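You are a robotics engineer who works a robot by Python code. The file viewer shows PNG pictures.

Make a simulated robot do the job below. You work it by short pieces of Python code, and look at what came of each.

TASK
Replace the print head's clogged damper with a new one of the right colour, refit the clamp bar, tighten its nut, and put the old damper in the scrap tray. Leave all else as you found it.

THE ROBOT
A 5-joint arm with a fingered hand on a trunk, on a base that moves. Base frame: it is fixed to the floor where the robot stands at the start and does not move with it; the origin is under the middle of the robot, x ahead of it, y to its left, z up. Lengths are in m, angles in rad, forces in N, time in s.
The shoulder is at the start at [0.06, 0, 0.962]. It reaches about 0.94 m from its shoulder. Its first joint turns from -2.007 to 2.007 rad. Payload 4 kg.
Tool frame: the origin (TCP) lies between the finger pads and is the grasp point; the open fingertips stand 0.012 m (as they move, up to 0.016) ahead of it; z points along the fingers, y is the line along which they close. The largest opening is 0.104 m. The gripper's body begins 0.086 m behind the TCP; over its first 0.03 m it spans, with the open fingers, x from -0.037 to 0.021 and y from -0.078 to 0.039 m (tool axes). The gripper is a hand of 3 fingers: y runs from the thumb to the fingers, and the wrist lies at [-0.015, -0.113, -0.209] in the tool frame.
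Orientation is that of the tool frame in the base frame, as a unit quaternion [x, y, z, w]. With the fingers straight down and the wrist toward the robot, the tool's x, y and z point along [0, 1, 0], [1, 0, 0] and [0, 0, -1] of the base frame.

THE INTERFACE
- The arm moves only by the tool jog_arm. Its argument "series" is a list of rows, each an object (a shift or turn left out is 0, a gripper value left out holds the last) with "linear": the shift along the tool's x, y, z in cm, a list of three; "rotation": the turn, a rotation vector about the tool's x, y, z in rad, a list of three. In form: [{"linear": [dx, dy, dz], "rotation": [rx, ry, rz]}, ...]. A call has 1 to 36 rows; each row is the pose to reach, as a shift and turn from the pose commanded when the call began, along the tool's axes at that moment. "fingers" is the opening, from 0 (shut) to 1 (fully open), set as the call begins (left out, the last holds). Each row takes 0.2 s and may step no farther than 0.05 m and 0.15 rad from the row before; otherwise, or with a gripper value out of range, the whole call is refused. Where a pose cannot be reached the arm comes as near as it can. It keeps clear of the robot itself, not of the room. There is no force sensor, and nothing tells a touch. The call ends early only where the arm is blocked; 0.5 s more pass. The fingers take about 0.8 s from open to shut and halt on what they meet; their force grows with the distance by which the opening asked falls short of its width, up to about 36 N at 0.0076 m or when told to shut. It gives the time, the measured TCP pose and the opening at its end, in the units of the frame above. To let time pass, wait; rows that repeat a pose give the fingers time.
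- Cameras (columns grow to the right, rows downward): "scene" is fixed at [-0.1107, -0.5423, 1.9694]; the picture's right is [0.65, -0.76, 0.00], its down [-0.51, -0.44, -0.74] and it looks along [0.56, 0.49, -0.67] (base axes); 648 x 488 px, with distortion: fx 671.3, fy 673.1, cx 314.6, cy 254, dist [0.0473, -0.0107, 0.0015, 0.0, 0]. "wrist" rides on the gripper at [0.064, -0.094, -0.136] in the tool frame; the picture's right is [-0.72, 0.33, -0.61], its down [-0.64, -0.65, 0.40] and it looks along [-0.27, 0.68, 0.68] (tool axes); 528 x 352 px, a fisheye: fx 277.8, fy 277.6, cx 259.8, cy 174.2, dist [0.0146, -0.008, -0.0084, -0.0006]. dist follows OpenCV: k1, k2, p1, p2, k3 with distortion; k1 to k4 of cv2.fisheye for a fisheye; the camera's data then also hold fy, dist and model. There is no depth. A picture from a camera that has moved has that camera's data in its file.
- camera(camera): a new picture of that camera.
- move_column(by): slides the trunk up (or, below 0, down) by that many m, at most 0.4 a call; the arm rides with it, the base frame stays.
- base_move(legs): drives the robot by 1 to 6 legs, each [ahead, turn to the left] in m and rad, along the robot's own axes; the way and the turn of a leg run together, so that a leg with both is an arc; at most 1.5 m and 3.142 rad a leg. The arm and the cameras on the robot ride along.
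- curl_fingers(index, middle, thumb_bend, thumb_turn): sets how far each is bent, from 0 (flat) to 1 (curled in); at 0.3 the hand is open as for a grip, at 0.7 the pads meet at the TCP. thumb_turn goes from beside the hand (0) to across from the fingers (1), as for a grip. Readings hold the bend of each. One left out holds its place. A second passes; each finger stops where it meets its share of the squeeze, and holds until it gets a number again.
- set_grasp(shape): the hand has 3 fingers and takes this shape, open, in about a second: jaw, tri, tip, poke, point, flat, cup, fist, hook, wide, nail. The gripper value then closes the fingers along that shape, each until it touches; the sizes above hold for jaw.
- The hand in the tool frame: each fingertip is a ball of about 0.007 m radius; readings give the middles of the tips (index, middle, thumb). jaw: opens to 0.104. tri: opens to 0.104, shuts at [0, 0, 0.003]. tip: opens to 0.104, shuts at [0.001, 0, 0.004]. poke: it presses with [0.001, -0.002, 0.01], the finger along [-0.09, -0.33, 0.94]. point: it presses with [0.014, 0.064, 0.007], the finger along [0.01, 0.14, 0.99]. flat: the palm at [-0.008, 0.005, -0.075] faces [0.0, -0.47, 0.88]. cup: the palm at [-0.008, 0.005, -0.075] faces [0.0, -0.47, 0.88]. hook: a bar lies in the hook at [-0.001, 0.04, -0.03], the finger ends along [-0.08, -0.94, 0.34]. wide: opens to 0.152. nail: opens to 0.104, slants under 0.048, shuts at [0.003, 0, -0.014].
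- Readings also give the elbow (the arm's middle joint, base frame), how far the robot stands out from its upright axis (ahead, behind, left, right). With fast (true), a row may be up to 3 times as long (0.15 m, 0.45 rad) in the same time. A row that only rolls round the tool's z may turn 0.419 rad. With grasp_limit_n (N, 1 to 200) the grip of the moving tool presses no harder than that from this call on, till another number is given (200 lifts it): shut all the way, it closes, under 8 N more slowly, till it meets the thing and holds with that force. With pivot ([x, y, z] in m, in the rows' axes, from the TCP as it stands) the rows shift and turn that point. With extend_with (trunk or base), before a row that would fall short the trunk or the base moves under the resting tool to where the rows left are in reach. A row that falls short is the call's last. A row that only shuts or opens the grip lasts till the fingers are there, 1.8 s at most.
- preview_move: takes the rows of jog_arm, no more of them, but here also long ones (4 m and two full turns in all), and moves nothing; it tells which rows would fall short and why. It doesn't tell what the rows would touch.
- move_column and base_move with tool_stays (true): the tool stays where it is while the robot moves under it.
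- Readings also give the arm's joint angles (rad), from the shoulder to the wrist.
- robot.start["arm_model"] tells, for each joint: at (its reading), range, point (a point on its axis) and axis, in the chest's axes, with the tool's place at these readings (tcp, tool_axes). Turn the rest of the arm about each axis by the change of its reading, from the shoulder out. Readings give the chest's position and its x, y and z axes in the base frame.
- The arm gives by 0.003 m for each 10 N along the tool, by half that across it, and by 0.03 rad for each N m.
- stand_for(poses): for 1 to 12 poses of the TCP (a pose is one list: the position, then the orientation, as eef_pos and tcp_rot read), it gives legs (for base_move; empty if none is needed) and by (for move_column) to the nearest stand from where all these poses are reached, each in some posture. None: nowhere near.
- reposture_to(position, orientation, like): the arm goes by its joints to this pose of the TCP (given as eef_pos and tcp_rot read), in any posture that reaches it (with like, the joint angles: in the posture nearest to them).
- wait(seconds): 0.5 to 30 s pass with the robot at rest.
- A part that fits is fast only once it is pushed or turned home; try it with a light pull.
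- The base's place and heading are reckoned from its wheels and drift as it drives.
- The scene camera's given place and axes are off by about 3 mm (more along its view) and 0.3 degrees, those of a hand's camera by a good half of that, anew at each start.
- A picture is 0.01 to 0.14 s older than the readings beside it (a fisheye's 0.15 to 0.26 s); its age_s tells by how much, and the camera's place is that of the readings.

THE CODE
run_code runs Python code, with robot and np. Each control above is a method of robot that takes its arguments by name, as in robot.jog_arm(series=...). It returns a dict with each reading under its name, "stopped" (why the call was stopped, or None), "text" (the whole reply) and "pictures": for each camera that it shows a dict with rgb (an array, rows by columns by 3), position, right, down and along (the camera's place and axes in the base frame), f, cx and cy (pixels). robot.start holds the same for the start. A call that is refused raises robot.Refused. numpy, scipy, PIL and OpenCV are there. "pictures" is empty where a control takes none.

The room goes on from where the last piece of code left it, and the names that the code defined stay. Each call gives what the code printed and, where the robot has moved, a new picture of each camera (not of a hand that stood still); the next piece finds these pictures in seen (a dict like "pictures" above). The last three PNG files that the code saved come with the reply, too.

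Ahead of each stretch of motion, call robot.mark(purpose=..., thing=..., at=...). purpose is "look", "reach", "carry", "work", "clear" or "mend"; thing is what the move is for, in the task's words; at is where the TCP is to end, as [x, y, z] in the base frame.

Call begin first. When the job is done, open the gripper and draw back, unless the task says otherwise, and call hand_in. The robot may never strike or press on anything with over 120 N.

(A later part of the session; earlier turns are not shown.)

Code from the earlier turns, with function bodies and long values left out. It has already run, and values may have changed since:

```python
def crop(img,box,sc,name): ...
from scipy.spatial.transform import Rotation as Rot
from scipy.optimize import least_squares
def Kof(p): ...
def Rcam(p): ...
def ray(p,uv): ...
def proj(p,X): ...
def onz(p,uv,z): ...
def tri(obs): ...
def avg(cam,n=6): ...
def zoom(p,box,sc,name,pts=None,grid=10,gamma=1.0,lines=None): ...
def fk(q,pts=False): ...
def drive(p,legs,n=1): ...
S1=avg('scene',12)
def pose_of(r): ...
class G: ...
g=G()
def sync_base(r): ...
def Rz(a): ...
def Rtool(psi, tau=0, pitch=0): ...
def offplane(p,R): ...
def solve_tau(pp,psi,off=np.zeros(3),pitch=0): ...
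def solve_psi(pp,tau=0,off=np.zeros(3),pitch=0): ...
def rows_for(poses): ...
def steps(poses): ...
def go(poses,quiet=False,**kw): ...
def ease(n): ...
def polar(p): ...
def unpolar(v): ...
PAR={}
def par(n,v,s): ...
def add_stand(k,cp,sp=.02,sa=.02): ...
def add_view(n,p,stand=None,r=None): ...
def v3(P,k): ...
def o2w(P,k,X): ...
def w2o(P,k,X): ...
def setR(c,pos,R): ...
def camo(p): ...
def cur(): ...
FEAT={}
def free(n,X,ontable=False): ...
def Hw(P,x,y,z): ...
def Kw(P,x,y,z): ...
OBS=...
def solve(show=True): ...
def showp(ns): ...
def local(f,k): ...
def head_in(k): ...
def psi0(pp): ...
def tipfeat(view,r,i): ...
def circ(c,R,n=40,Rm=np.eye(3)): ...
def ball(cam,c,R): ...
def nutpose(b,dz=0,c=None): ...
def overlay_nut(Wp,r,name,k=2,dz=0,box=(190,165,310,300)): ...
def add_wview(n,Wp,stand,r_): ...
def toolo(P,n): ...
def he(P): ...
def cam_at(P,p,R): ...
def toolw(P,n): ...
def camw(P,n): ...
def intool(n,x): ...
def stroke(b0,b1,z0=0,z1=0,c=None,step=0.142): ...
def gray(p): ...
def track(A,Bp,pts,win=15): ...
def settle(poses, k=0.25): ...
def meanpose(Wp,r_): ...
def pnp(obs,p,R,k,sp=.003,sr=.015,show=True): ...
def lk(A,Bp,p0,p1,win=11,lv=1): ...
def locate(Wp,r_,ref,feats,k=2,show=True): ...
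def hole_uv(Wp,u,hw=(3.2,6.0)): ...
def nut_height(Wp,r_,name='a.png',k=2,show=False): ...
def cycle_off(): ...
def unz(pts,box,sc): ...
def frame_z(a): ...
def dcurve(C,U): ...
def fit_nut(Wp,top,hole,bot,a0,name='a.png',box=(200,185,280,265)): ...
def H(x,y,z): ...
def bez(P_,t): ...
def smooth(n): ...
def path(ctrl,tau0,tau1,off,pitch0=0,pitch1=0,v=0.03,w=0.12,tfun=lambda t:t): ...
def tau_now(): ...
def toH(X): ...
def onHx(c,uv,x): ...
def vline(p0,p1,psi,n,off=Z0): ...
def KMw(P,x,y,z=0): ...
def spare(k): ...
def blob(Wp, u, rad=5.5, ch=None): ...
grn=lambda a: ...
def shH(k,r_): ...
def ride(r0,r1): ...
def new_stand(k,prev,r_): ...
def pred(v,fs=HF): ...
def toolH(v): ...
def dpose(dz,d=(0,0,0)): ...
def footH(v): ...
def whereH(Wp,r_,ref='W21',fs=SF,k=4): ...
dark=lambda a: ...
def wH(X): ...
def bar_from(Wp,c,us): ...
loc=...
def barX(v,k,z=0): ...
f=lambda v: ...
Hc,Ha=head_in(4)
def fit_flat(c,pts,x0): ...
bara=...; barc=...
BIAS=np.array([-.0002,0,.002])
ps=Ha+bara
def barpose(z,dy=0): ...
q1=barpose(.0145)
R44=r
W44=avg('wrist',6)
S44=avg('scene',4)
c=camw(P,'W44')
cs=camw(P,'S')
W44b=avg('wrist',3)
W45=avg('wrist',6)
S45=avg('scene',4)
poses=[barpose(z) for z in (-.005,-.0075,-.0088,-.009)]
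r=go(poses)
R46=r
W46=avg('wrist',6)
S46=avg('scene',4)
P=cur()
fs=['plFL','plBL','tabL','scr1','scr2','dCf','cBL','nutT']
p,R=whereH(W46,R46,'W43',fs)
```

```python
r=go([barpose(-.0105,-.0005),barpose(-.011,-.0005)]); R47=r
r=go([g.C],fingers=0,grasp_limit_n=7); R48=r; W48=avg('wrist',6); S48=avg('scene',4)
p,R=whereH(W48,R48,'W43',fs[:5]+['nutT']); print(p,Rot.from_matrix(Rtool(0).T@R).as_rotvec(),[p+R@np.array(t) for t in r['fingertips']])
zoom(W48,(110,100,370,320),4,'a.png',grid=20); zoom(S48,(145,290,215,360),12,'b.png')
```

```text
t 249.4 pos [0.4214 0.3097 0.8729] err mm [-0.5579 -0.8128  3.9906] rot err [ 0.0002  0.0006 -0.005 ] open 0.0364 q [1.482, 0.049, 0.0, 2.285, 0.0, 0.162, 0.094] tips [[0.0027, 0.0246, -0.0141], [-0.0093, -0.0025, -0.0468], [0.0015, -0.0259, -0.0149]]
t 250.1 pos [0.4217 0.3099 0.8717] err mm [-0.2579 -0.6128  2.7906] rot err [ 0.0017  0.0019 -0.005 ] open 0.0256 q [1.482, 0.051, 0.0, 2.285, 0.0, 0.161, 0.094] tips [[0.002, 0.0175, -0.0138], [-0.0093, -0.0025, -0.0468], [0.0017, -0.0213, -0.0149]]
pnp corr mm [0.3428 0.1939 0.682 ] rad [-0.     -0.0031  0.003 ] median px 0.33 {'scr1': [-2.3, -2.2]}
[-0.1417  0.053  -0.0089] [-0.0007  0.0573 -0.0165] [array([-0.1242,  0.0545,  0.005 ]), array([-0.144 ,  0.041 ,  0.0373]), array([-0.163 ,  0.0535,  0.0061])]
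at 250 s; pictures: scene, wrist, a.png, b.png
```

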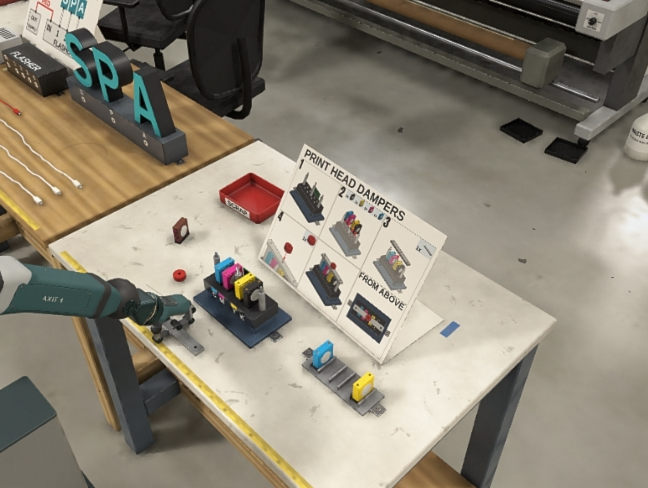

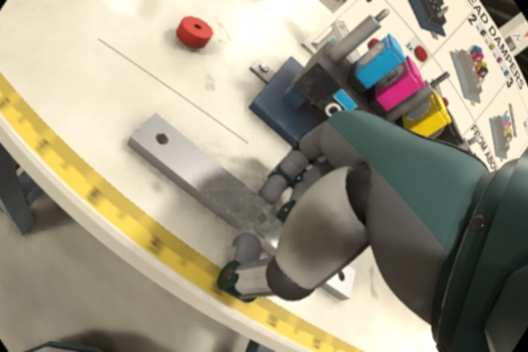

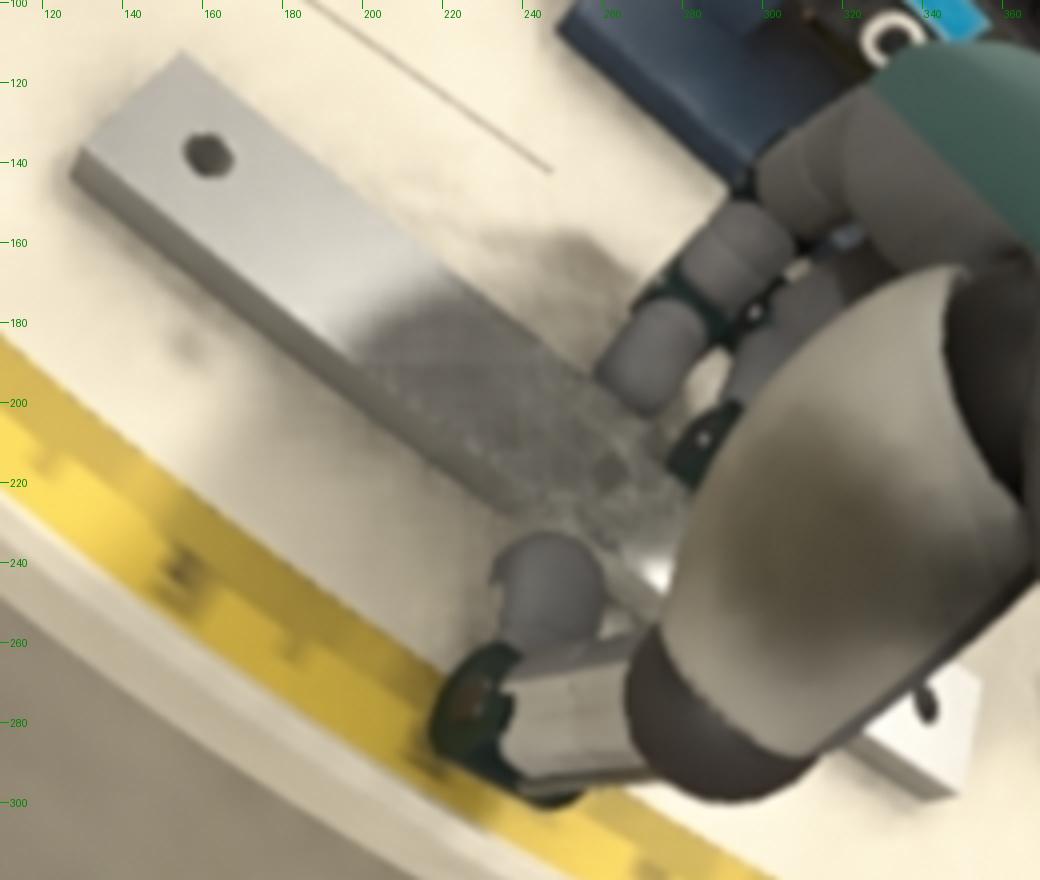

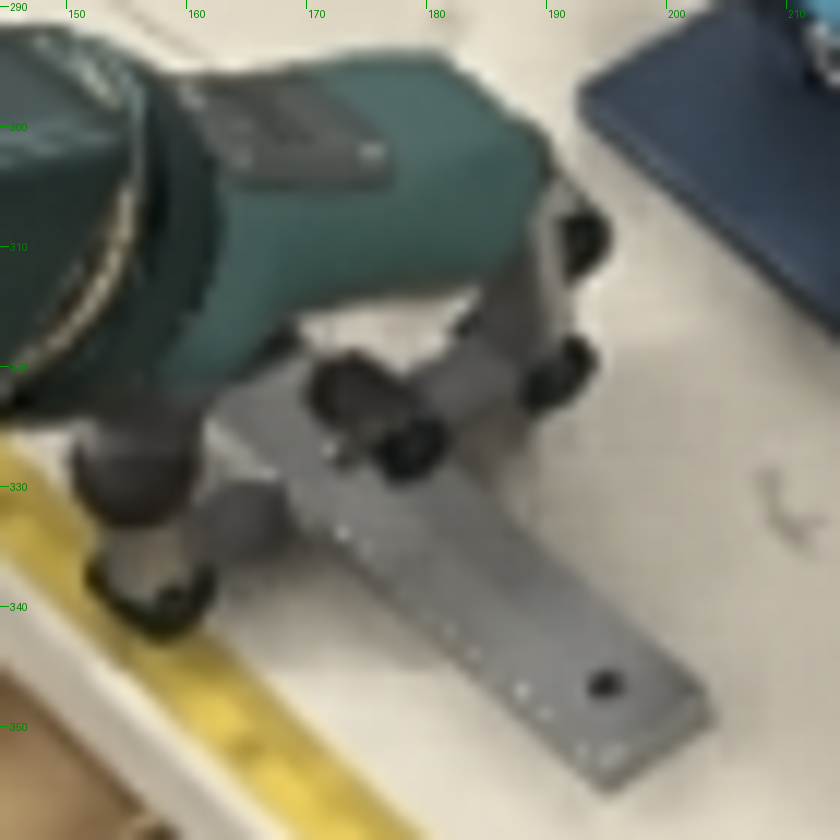

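```python
robot.mark(purpose='carry',thing='clamp bar: back onto its pins',at=H(0,0,.10).tolist())
poses=[barpose(z,-.0005) for z in (-.009,-.004,.003,.009,.012,.0125)]
r=go(poses); R49=r; W49=avg('wrist',6); S49=avg('scene',4)
zoom(W49,(110,100,370,320),4,'a.png',grid=20); zoom(S49,(145,280,215,360),11,'b.png')
```

```text
t 251.5 pos [0.4228 0.3097 0.8937] err mm [ 0.8421 -0.8128  1.2906] rot err [ 0.0031  0.0033 -0.005 ] open 0.0185 q [1.482, 0.009, 0.0, 2.257, 0.0, 0.232, 0.094] tips [[0.0024, 0.0163, -0.0127], [-0.0089, -0.0031, -0.0574], [0.0028, -0.0178, -0.0144]]
at 252 s; pictures: scene, wrist, a.png, b.png
```

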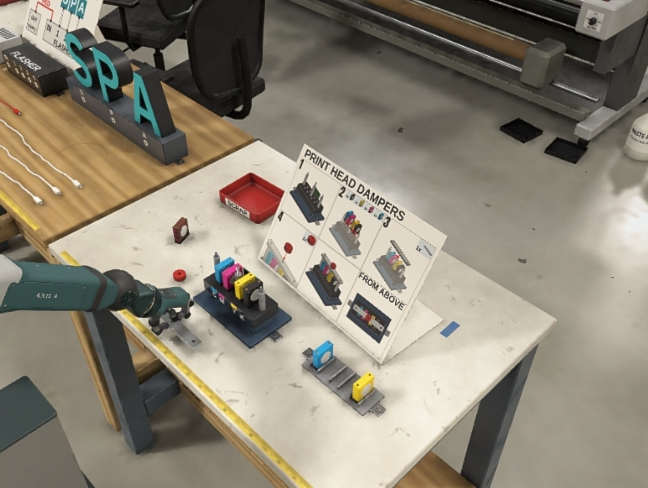

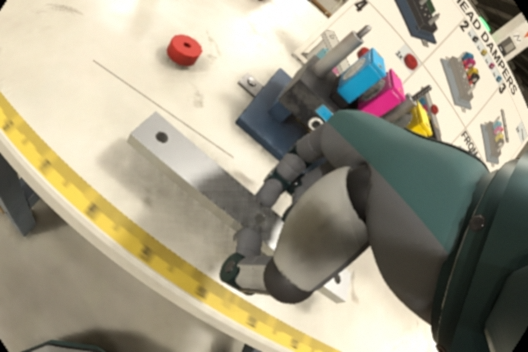

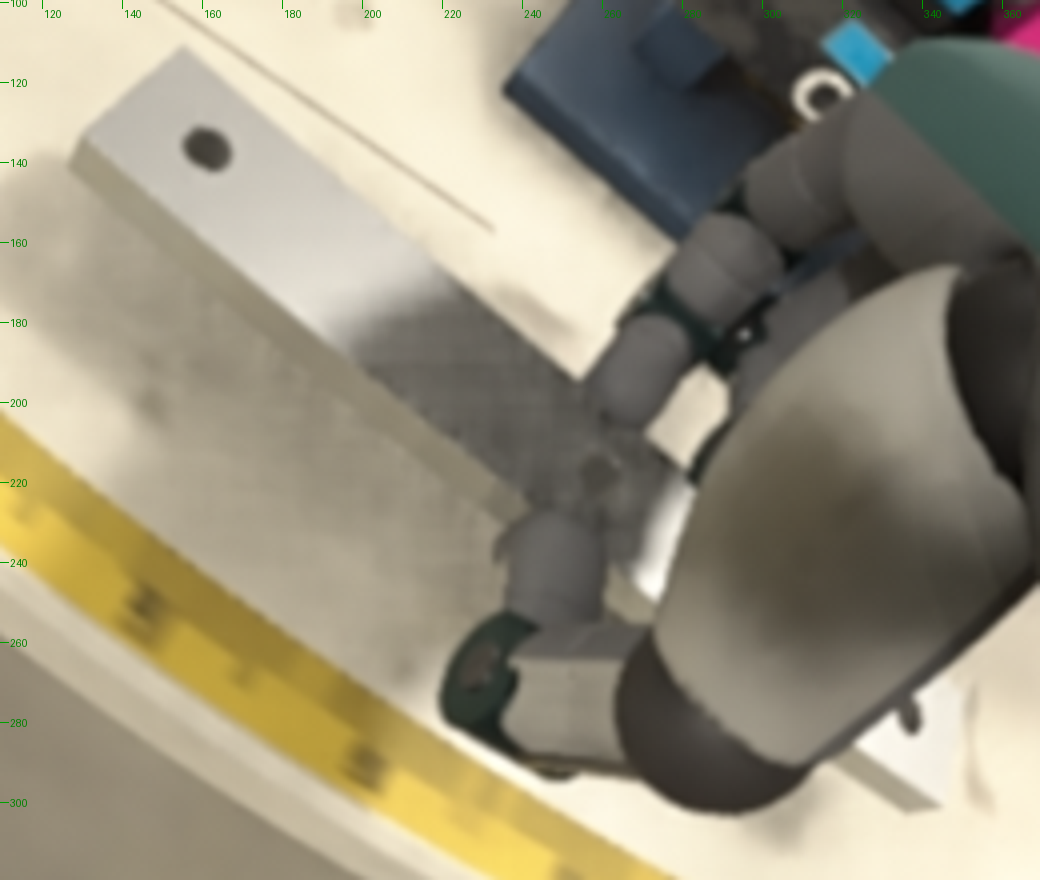

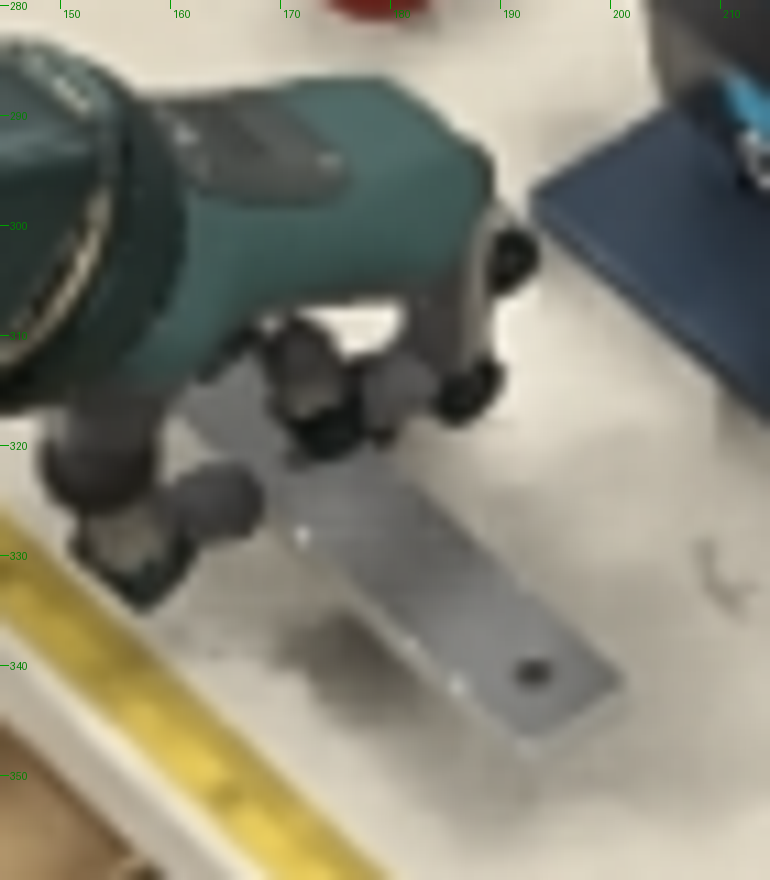

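```python
P=cur(); pW,RW=whereH(W49,R49,'W43',fs[:5]+['nutT']); print(pW,Rot.from_matrix(Rtool(0).T@RW).as_rotvec())
def fit_held(Wp,pts,pW,RW,spts={},x0=None):
    c0=cam_at(P,pW,RW)
    def X(v,k): return barX(v,k.rstrip('b'),-P['bart'] if k.endswith('b') else 0)
    f=lambda v:np.concatenate([proj(c0,X(v,k))-pts[k] for k in pts]+[(proj(cs,Hw(P,*X(v,k)))-spts[k])*1.0 for k in spts])
    s=least_squares(f,np.r_[pW+[0,0,.018],0,0,0] if x0 is None else x0,x_scale=[.001]*3+[.01]*3); sd=np.sqrt(np.diag(np.linalg.inv(s.jac.T@s.jac)))*.4
    print('bar in head',s.x[:3],np.degrees(s.x[3:]),'sd',1000*sd[:3],np.degrees(sd[3:]),np.round(s.fun,1))
    return RW.T@(s.x[:3]-pW),RW.T@Rot.from_rotvec(s.x[3:]).as_matrix()
cs=camw(P,'S')
bp,bR=fit_held(W49,{'hL':blob(W49,(161.3,136.7),9,dark),'hC':(259,217.8),'BL':(155.5,110),'FL':(129.7,133.3),'FLb':(126,140.8),'FR':(345.3,300.8),'FRb':(335.5,302.3),'hR':(336.8,278)},pW,RW,{'hR':blob(S49,(193,340.8),3,dark),'BR':(201.3,341.5)})
print('in tool',bp)
def barH(dz,d=(0,0,0),yaw=0):
    # tool pose that puts the bar's top middle over the stud with its long axis along the head
    tgt=H(*(np.array([0,0,P['barz']+dz])+d-BIAS)); ps_=Ha
    for i in range(5):
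        p,R,t=solve_tau(tgt,ps_,bp,g.bpitch); y=(R@bR)[:,1]; ps_-=np.arctan2(y[1],y[0])-np.pi/2-Ha-yaw
    return p,R
g.bpitch=0; p,R=barH(0); print('bar attitude at head',np.degrees(Rot.from_matrix(Rz(-Ha)@R@bR).as_rotvec()),np.degrees(Rot.from_matrix(Rtool(Ha).T@R).as_rotvec()))
```

```text
pnp corr mm [-1.4237  0.6487  2.3723] rad [0.0008 0.0036 0.0002] median px 0.17 {'scr2': [1.7, 1.3]}
[-0.143   0.0537  0.0141] [ 0.0072  0.0576 -0.0143]
bar in head [-0.1435  0.0546  0.0294] [ 1.1841  0.1205 -0.0003] sd [0.2015 0.1444 0.2629] [0.2679 0.9868 0.1953] [-0.3 -0.3  0.4  0.2  0.   0.3  0.1 -0.5  0.2  0.7 -0.3 -0.1 -0.2  0.   0.   0.  -0.5 -0.4 -0.  -0.5]
in tool [ 0.0018 -0.0006 -0.0152]
bar attitude at head [-3.4708 -0.3333  0.0101] [-0.0098 -1.3574 -0.8243]
at 252 s; pictures: none, as the robot has not moved
```

```python
pT,RT=barH(0.026); b0=g.C[0]+g.C[1]@bp; b1=pT+RT@bp
t1=Rot.from_matrix(Rtool(np.arctan2(RT[1,1],RT[0,1])).T@RT).as_rotvec()[1]
poses=path([b0,b0+[0,0,.11],H(-.10,.02,.185),b1+[0,0,.04],b1],tau_now()[0],t1,bp,v=0.026)
print(len(poses),steps(poses),np.linalg.norm(poses[-1][0]-pT)); print(np.array([toH(p+R@bp) for p,R in poses]))
robot.mark(purpose='carry',thing='clamp bar: back onto its pins',at=barH(0)[0].tolist())
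r=go(poses); R50=r; W50=avg('wrist',8); S50=avg('scene',8)
add_wview('W50',W50,4,R50)
zoom(W50,(70,100,370,352),3.5,'a.png',grid=20,pts=pred('W50',['plFL','plBL','tabL','bkFR','dCf','dMf','dYf','dKf','pinL','pinR','stud','sgred','ktL','nutT']),gamma=.8); zoom(S50,(195,225,285,315),11,'b.png',gamma=.8)
```

```text
13 (np.float64(0.024198458036731655), 0.01082866235157566) 9.036560719766055e-16
[[-0.1425  0.0541  0.0367]
 [-0.1411  0.0532  0.0572]
 [-0.1374  0.0507  0.0809]
 [-0.1306  0.0466  0.1038]
 [-0.1202  0.041   0.1248]
 [-0.1057  0.0342  0.1428]
 [-0.0874  0.0266  0.1566]
 [-0.0664  0.0188  0.1655]
 [-0.0437  0.0114  0.1689]
 [-0.0207  0.005   0.1658]
 [-0.0048  0.0011  0.1559]
 [-0.0001  0.0001  0.1463]
 [ 0.0002 -0.      0.1427]]
t 254.6 pos [0.5602 0.2435 1.0111] err mm [0.6339 0.4244 1.6756] rot err [ 0.0025  0.0004 -0.004 ] open 0.018 q [1.588, 0.267, 0.0, 1.574, 0.0, 0.654, -0.037] tips [[0.0024, 0.0163, -0.0127], [-0.0085, -0.0016, -0.058], [0.0028, -0.0178, -0.0144]]
{'plFL': [51.7, 237.4], 'plBL': [128.8, 151.7], 'tabL': [82.5, 182.0], 'bkFR': [250.7, 329.6], 'dCf': [159.3, 208.1], 'dMf': [191.0, 234.0], 'dYf': [239.2, 270.5], 'dKf': [265.5, 289.0], 'pinL': [149.0, 152.4], 'pinR': [308.6, 284.5], 'stud': [243.4, 226.2], 'sgred': [250.8, 120.8], 'ktL': [299.2, 323.9], 'nutT': [10.5, 159.0]}
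at 255 s; pictures: scene, wrist, a.png, b.png
```

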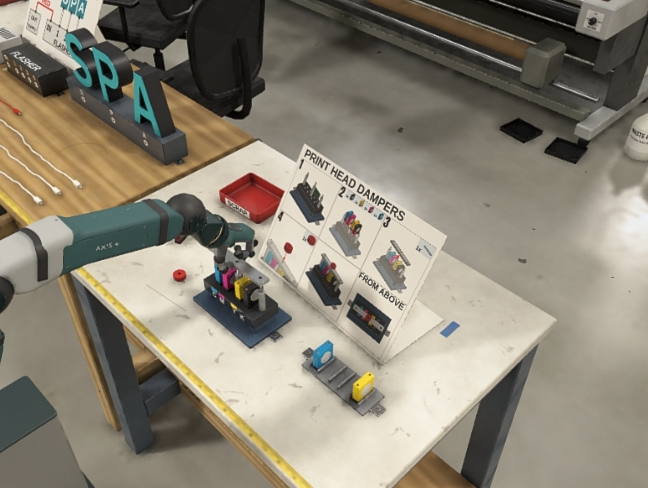

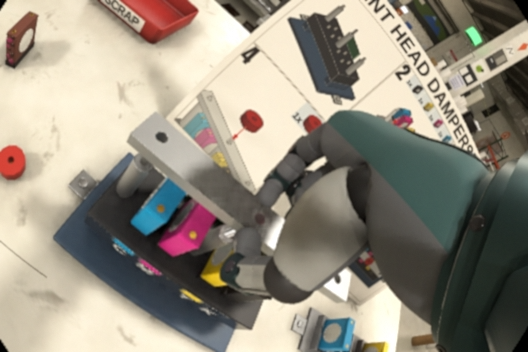

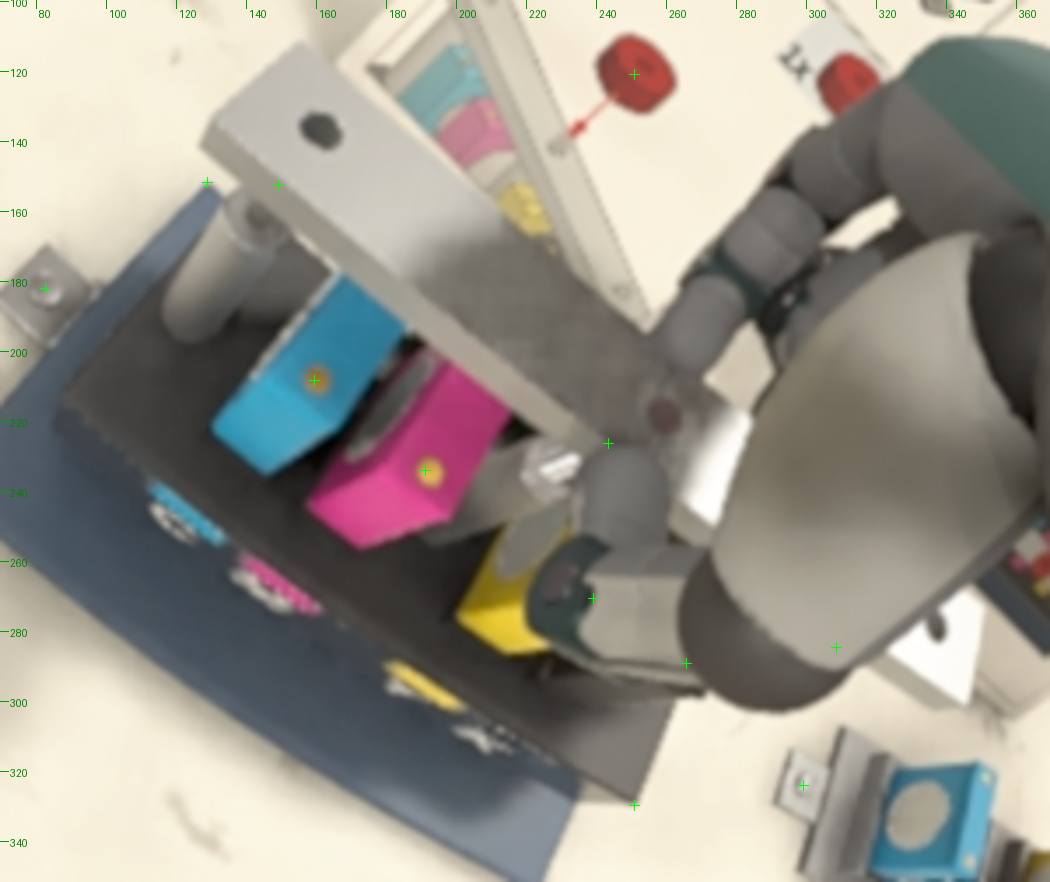

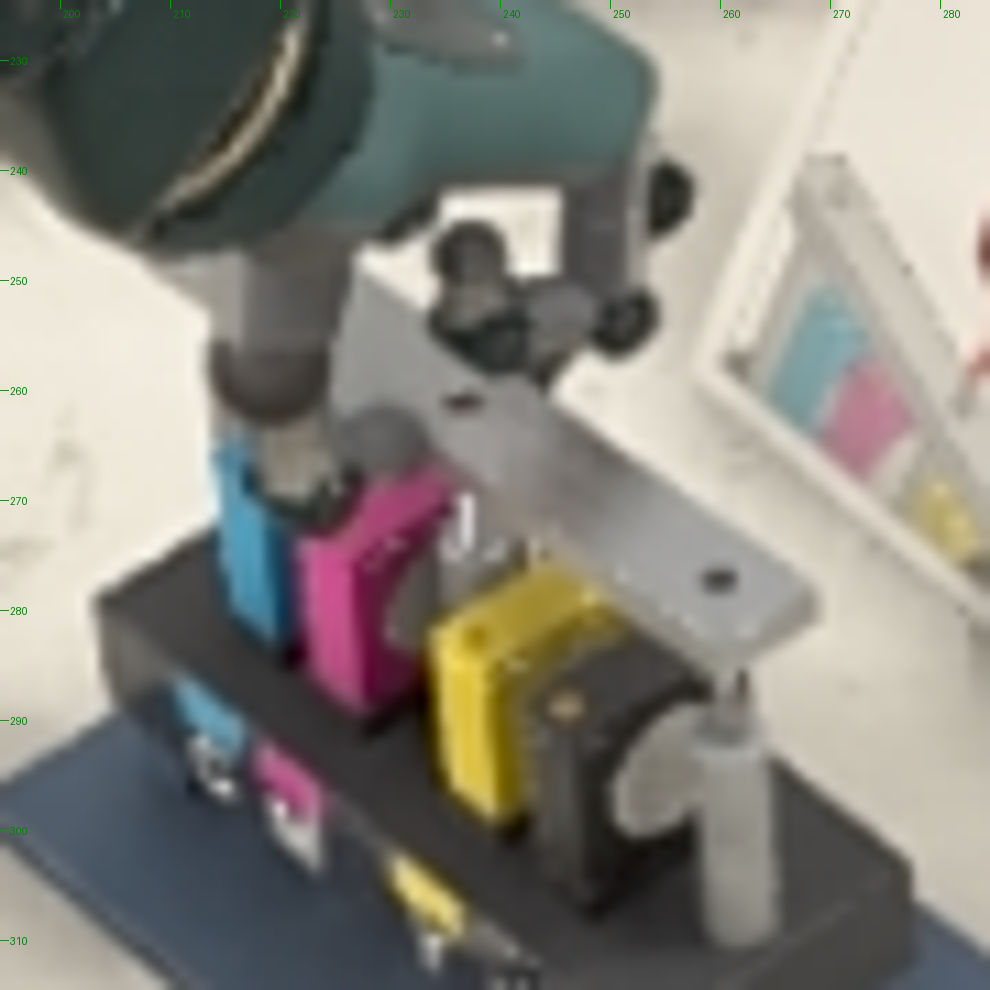

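```python
OBS['W50']=dict(dCf=(160.1,208.1),dMf=(192.6,234.6),plBL=(129.3,151.8),tabL=(82.8,181.8),sgred=(251.3,120.5),bkFR=(251.3,329.5),ktL=(299.3,323.3),kCf=(346.7,345.2),nutT=(11.5,159.2))
zoom(W50,(0,140,110,270),7,'a.png'); zoom(W50,(290,255,380,352),9,'b.png')
for i in range(3): PAR['W50p%d'%i][2]=.0012
solve(); P=cur(); Hc,Ha=head_in(4); cs=camw(P,'S'); pW,w=toolH('W50'); RW=Rtool(0)@Rot.from_rotvec(w).as_matrix(); print(pW,w,'cmd',toH(g.C[0]))
bp,bR=fit_held(W50,{'hL':blob(W50,(161.3,136.7),9,dark),'hC':(259.7,218),'BL':(155.5,110.3),'FL':(130,133.3),'FLb':(126,141),'FR':(346,300.3),'hR':(337,278.3)},pW,RW,{'hR':blob(S50,(259.9,277.2),3,dark),'hC':(236.6,260.8)})
print(bp)
for k in ('hL','hC','hR'): print(k,'top',pW+RW@(bp+bR@[*loc[k],0]),'bottom',pW+RW@(bp+bR@[*loc[k],-.009]))
print(P['hy'],P['studz'],P['pinz'])
```

```text
S rms 0.28 {'bkBR': [0.4, -1.1]}
W0 rms 0.35 {}
W2 rms 0.41 {'plFR': [-0.1, 1.2], 'scr2': [1.0, 0.6], 'sgred': [0.9, 0.8]}
W3 rms 0.36 {'tabL': [0.6, -0.8], 'ti3': [0.6, -1.0]}
W4 rms 0.29 {}
W5 rms 0.26 {}
W6 rms 0.32 {}
W7 rms 0.39 {'tabL': [-1.0, 0.4], 'barFLb': [1.0, -0.3]}
W13 rms 0.33 {'dKf': [-0.2, -1.3]}
W15 rms 0.38 {}
W16 rms 0.26 {}
W19 rms 0.40 {'stud': [-1.5, 0.4], 'mFL': [0.3, -1.1]}
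W25 rms 0.17 {}
W26 rms 0.26 {}
W27 rms 0.14 {}
W31 rms 0.28 {}
W21 rms 0.32 {'mBR': [1.1, -0.1]}
W22 rms 0.25 {}
W32 rms 0.19 {}
W37 rms 0.28 {}
W38 rms 0.35 {}
W43 rms 0.35 {}
W50 rms 0.26 {}
[ 0.0013 -0.0015  0.1294] [-0.0003 -0.022  -0.0107] cmd [ 0.0007 -0.0021  0.1275]
bar in head [0.0006 0.0005 0.1449] [-3.3011  0.5596 -0.0845] sd [0.2073 0.142  0.2656] [0.2877 1.0715 0.2046] [ 0.  -0.2  0.1  0.1 -0.   0.2 -0.  -0.5  0.1  0.7 -0.4  0.3  0.1 -0.3 -0.1 -0.5 -0.  -0.3]
[ 0.0017 -0.0007 -0.0155]
hL top [0.0007 0.0744 0.1406] bottom [0.0006 0.0739 0.1317]
hC top [0.0006 0.0005 0.1449] bottom [ 0.0005 -0.      0.1359]
hR top [ 0.0005 -0.0734  0.1492] bottom [ 0.0004 -0.0739  0.1402]
0.07405463207075708 0.1291179020794304 0.12238887842447028
at 255 s; pictures: a.png, b.png
```

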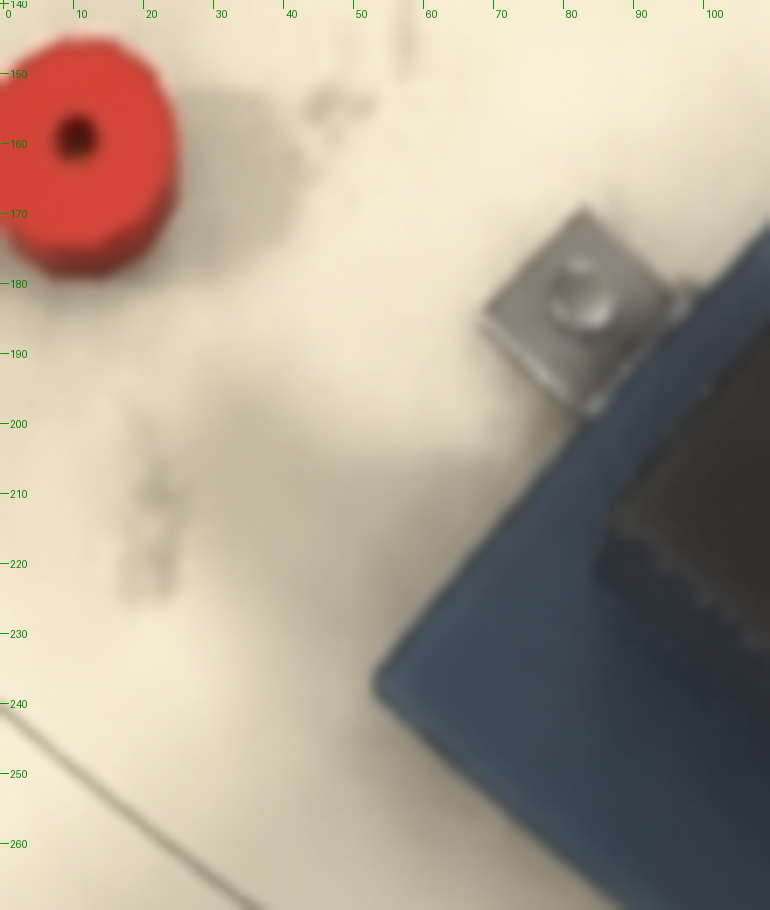

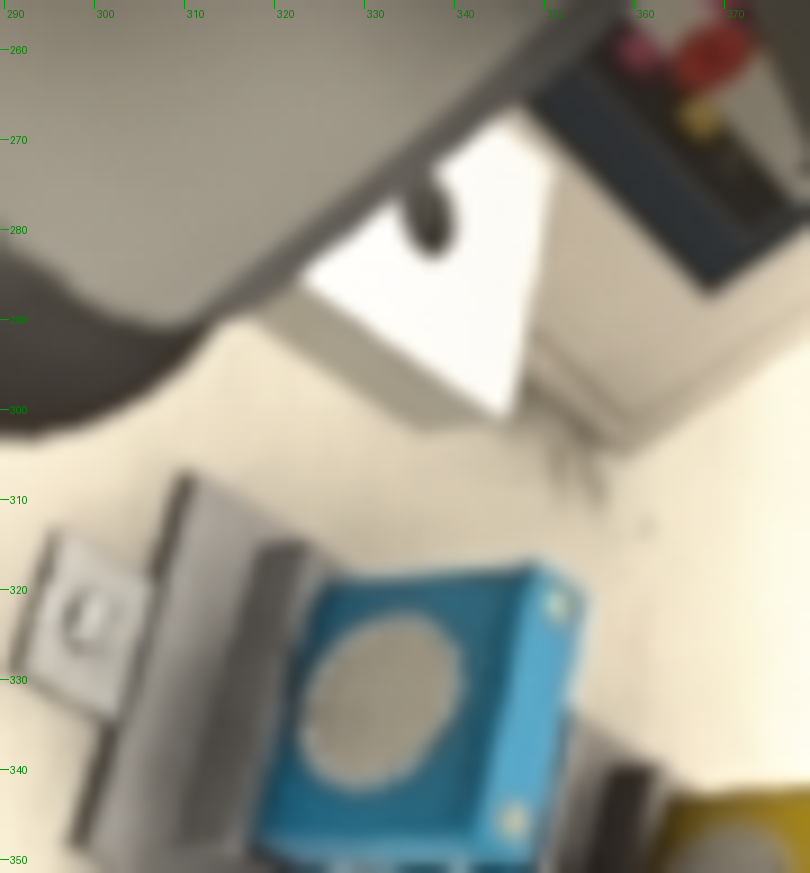

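```python
pB0=g.C[0]+Rz(Ha)@[-.0005,0,0]; psB=np.arctan2(g.C[1][1,1],g.C[1][0,1])+np.radians(.05)
def bdown(dz,d=(0,0,0)): return solve_tau(pB0+[0,0,-dz]+Rz(Ha)@np.array(d,float),psB)[:2]
robot.mark(purpose='work',thing='clamp bar: onto stud and pins',at=bdown(.026)[0].tolist())
r=go([bdown(z) for z in (.002,.005,.008,.011,.0135,.0145)]); R51=r; W51=avg('wrist',8); S51=avg('scene',6)
BF=['plFL','plBL','tabL','bkFR','dCf','dMf','sgred','ktL','nutT']
pW,RW=whereH(W51,R51,'W50',BF); print(pW)
u=lk(W50,W51,[(161.3,136.7),(155.5,110.3),(130,133.3),(337,278.3),(346,300.3)],[(161.3,136.7),(155.5,110.3),(130,133.3),(337,278.3),(346,300.3)],9,0); print(u)
zoom(W51,(100,100,370,330),3.8,'a.png',grid=20,gamma=.8); zoom(S51,(195,225,285,315),11,'b.png',gamma=.8)
```

```text
t 256.1 pos [0.5589 0.2437 0.9949] err mm [-0.1679  0.582  -0.0244] rot err [ 0.0031  0.0004 -0.0049] open 0.0181 q [1.588, 0.272, 0.0, 1.609, 0.0, 0.614, -0.037] tips [[0.0024, 0.0163, -0.0127], [-0.0085, -0.0016, -0.058], [0.0021, -0.0179, -0.014]]
pnp corr mm [ 0.1099 -0.403   1.8302] rad [-0.0007  0.0007 -0.0003] median px 0.21 {'dCf': [1.7, -6.1]}
[-0.     -0.0023  0.1158]
[[163.7469 134.2353]
 [159.8497 106.8653]
 [131.7735 130.3645]
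 [332.9357 278.7228]
 [343.2281 288.6988]]
at 256 s; pictures: scene, wrist, a.png, b.png
```

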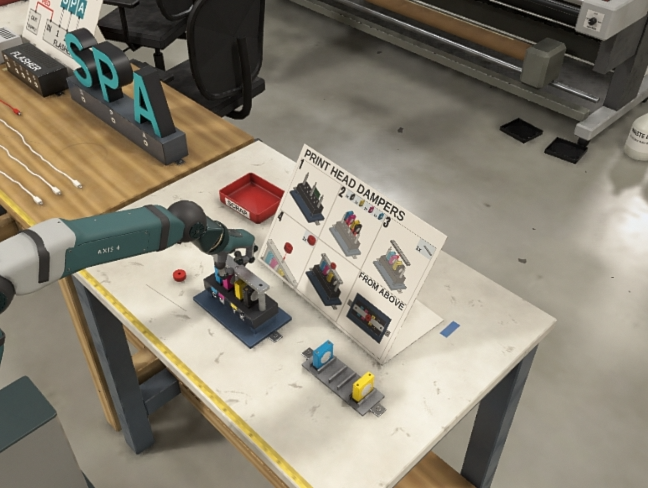

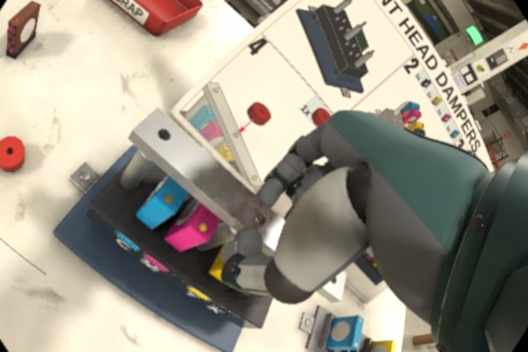

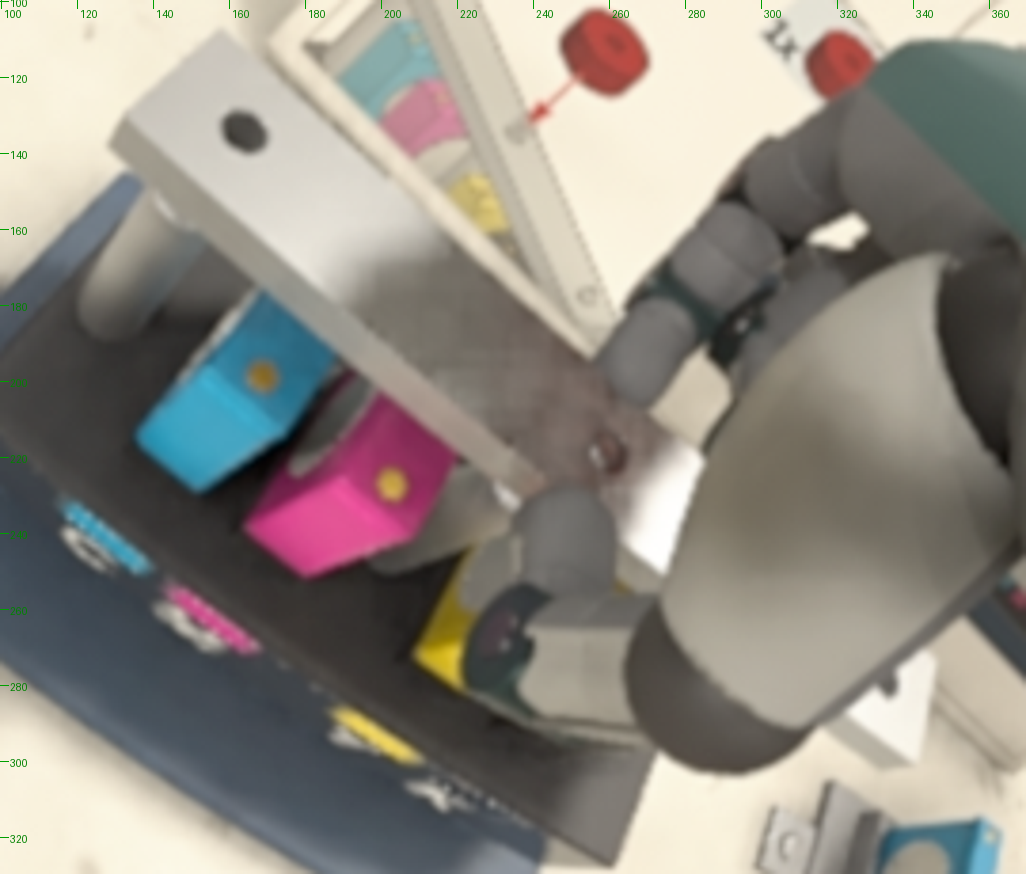

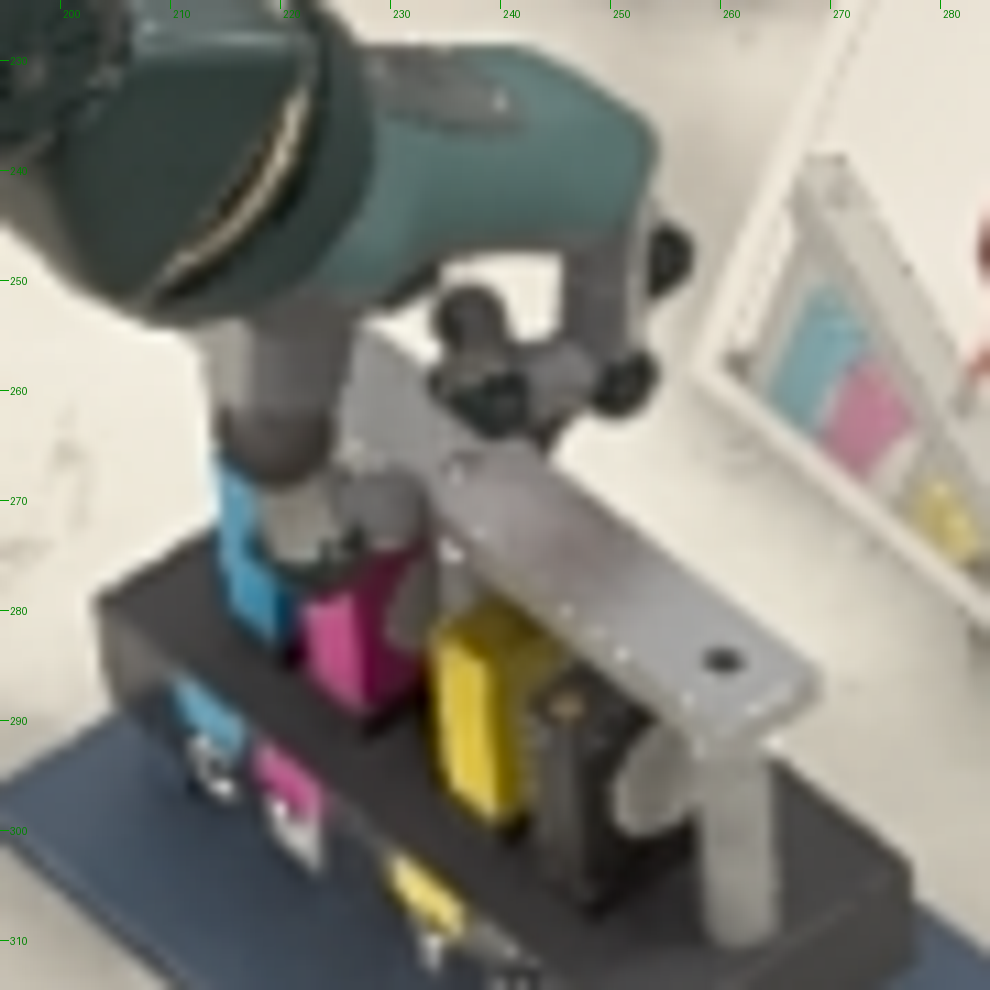

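```python
bp,bR=fit_held(W51,{'hL':blob(W51,(164,134.3),9,dark),'hC':(259.6,218.3),'BL':(158,106.5),'FL':(132.7,130.3),'FLb':(127.7,138),'FR':(341.5,300.5),'hR':(333.3,278.8)},pW,RW,{'hR':blob(S51,(260.3,284.6),3,dark)})
for k in ('hL','hC','hR'): print(k,'top',pW+RW@(bp+bR@[*loc[k],0]),'bottom',pW+RW@(bp+bR@[*loc[k],-.009]))
```

```text
bar in head [-0.0004 -0.0007  0.1308] [-0.6263  0.0308  0.1111] sd [0.2258 0.1324 0.2828] [0.2928 1.0858 0.213 ] [ 0.  -0.1  0.4  0.   0.2  0.5 -0.4 -0.6  0.1  0.3 -0.6  0.4  0.1 -0.3  0.1 -1.1]
hL top [-0.0005  0.0733  0.13  ] bottom [-0.0005  0.0732  0.121 ]
hC top [-0.0004 -0.0007  0.1308] bottom [-0.0004 -0.0008  0.1218]
hR top [-0.0002 -0.0747  0.1316] bottom [-0.0002 -0.0748  0.1226]
at 256 s; pictures: none, as the robot has not moved
```

```python
dd=(.0003,.0006,0)
r=go([bdown(z,dd) for z in (.016,.019,.022,.0245,.0262,.0268)]); R52=r; W52=avg('wrist',8); S52=avg('scene',6)
pW,RW=whereH(W52,R52,'W50',BF); print(pW)
zoom(W52,(100,100,370,330),3.8,'a.png',grid=20,gamma=.8); zoom(S52,(195,225,285,315),11,'b.png',gamma=.8)
print(blob(S52,(260.6,287.8),3,dark),blob(S1,(260.6,287.8),3,dark))
```

```text
t 257.5 pos [0.5602 0.2425 0.9853] err mm [ 0.7824 -1.1904  2.6756] rot err [-0.0004  0.0005 -0.0049] open 0.0182 q [1.588, 0.281, 0.0, 1.63, 0.0, 0.585, -0.037] tips [[0.0024, 0.0163, -0.0127], [-0.0085, -0.0016, -0.058], [0.0021, -0.0179, -0.014]]
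pnp corr mm [-0.0638  0.8066  1.2246] rad [ 0.0021  0.0053 -0.0003] median px 0.33 {'plBL': [3.0, 7.7], 'dCf': [-2.8, -9.5]}
[ 0.0003 -0.0016  0.1045]
[260.8715 288.2002] [260.7532 288.2037]
at 257 s; pictures: scene, wrist, a.png, b.png
```

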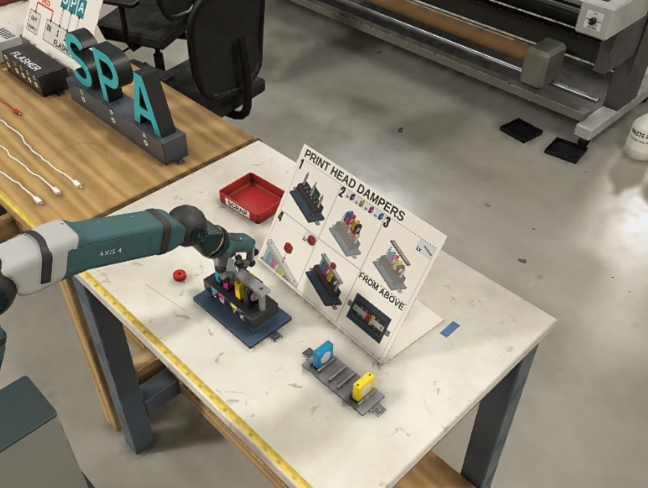

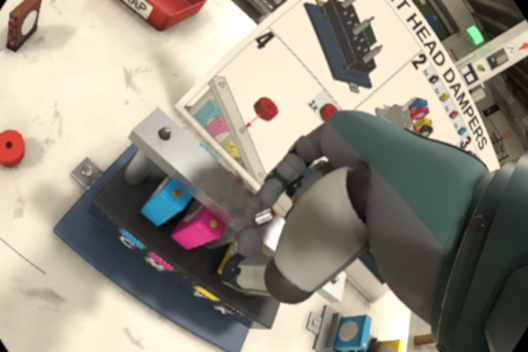

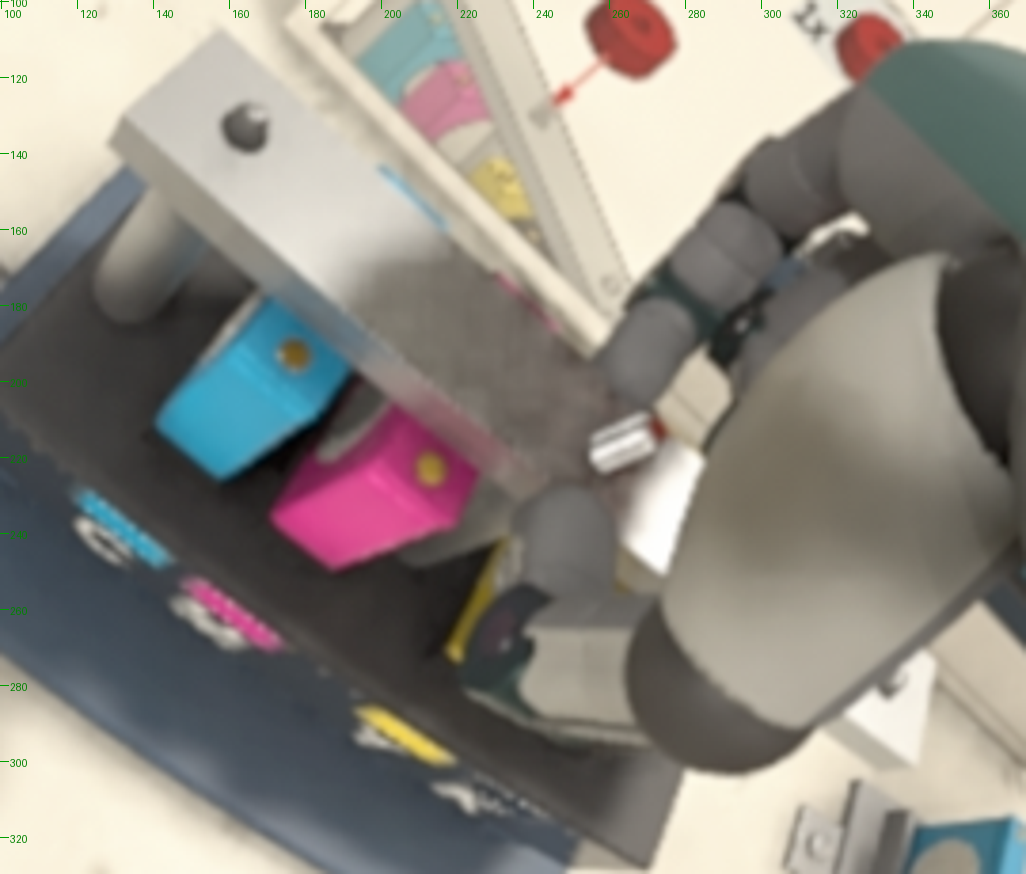

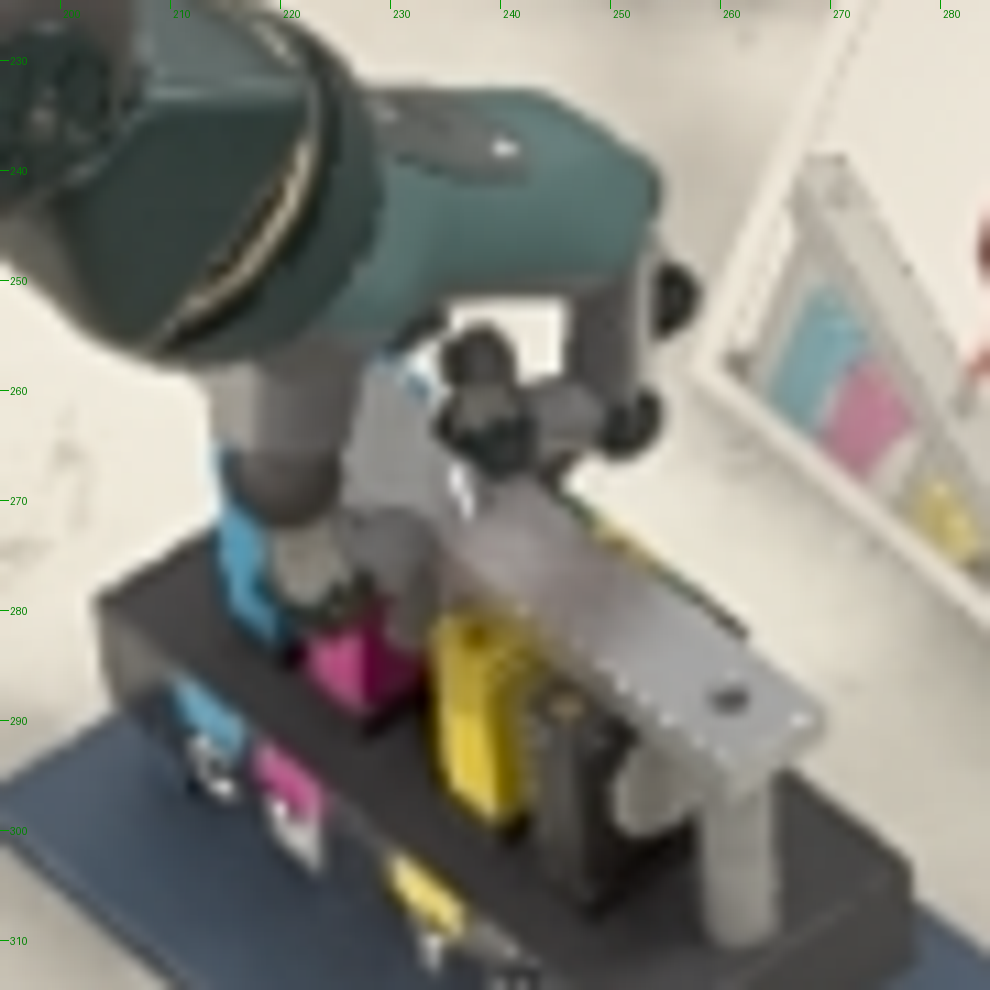

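```python
robot.mark(purpose='clear',thing='clamp bar',at=(g.C[0]+[0,0,.05]).tolist())
up=[bdown(z,dd) for z in (.020,.004,-.014,-.024,-.027)]
r=go([g.C]+up,fingers=0.38); R53=r; W53=avg('wrist',6); S53=avg('scene',6)
P=cur(); NT=wH(FEAT['nutT'](P)); print('nut top',NT)
BIAS=np.array([0,0,.0018]); tN=np.radians(-14.5); OFF=np.array([0,0,.004])
NG=H(*(np.array([NT[0],NT[1],NT[2]-.0055])-BIAS))
robot.mark(purpose='reach',thing='nut',at=NG.tolist())
r=robot.set_grasp(shape='tip'); g.r=r
p0=g.C[0]+g.C[1]@OFF
poses=path([p0,H(-.005,.06,.185),H(-.04,.18,.17),NG+[0,0,.08],NG+[0,0,.030]],tau_now()[0],tN,OFF,v=0.034)
print(len(poses),steps(poses)); print(np.array([toH(p) for p,R in poses]))
r=go(poses,fingers=0.45); R54=r; W54=avg('wrist',8); S54=avg('scene',8)
add_wview('W54',W54,4,R54)
zoom(W54,(150,170,390,352),4.4,'a.png',grid=20,pts=pred('W54',['plFL','plBL','tabL','scr1','scr2','stain','nutT','bkFL','bkBL','hL','sgBL']),gamma=.8); zoom(S54,(195,235,285,325),11,'b.png',gamma=.8)
zoom(W53,(90,110,330,330),4.3,'c.png',grid=20,gamma=.8)
```

```text
t 259.6 pos [0.5581 0.2437 1.0383] err mm [-1.3176  0.0096  1.8756] rot err [ 0.0024  0.0005 -0.0021] open 0.0404 q [1.588, 0.253, 0.0, 1.517, 0.0, 0.726, -0.035] tips [[0.002, 0.027, -0.0127], [-0.0087, -0.0045, -0.0472], [0.0023, -0.0278, -0.0153]]
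nut top [-0.039   0.1757  0.0157]
11 (np.float64(0.030706001559172514), 0.0877299749753899)
[[-0.0009  0.0109  0.1604]
 [-0.005   0.0357  0.1674]
 [-0.011   0.0657  0.17  ]
 [-0.0179  0.0954  0.1666]
 [-0.0249  0.1236  0.1567]
 [-0.0313  0.1479  0.1391]
 [-0.0361  0.1652  0.1144]
 [-0.0387  0.1741  0.0852]
 [-0.0395  0.1763  0.0607]
 [-0.0396  0.1765  0.0469]
 [-0.0396  0.1765  0.0423]]
t 263.4 pos [0.5357 0.4237 0.9259] err mm [ 1.1396 -0.7288  1.7564] rot err [-0.0008  0.0008 -0.0028] open 0.0465 q [1.253, 0.293, 0.0, 1.798, 0.0, 0.365, -0.405] tips [[0.0004, 0.0304, 0.0041], [-0.0087, -0.0045, -0.0472], [0.0, -0.0319, 0.0032]]
{'plFL': [216.5, 337.6], 'plBL': [297.4, 277.1], 'tabL': [258.7, 289.9], 'scr1': [106.4, 192.0], 'scr2': [187.4, 373.9], 'stain': [238.5, 241.3], 'nutT': [217.7, 231.1], 'bkFL': [299.5, 346.9], 'bkBL': [337.0, 301.6], 'hL': [398.9, 333.2], 'sgBL': [322.3, 254.5]}
at 263 s; pictures: scene, wrist, a.png, b.png, c.png
```

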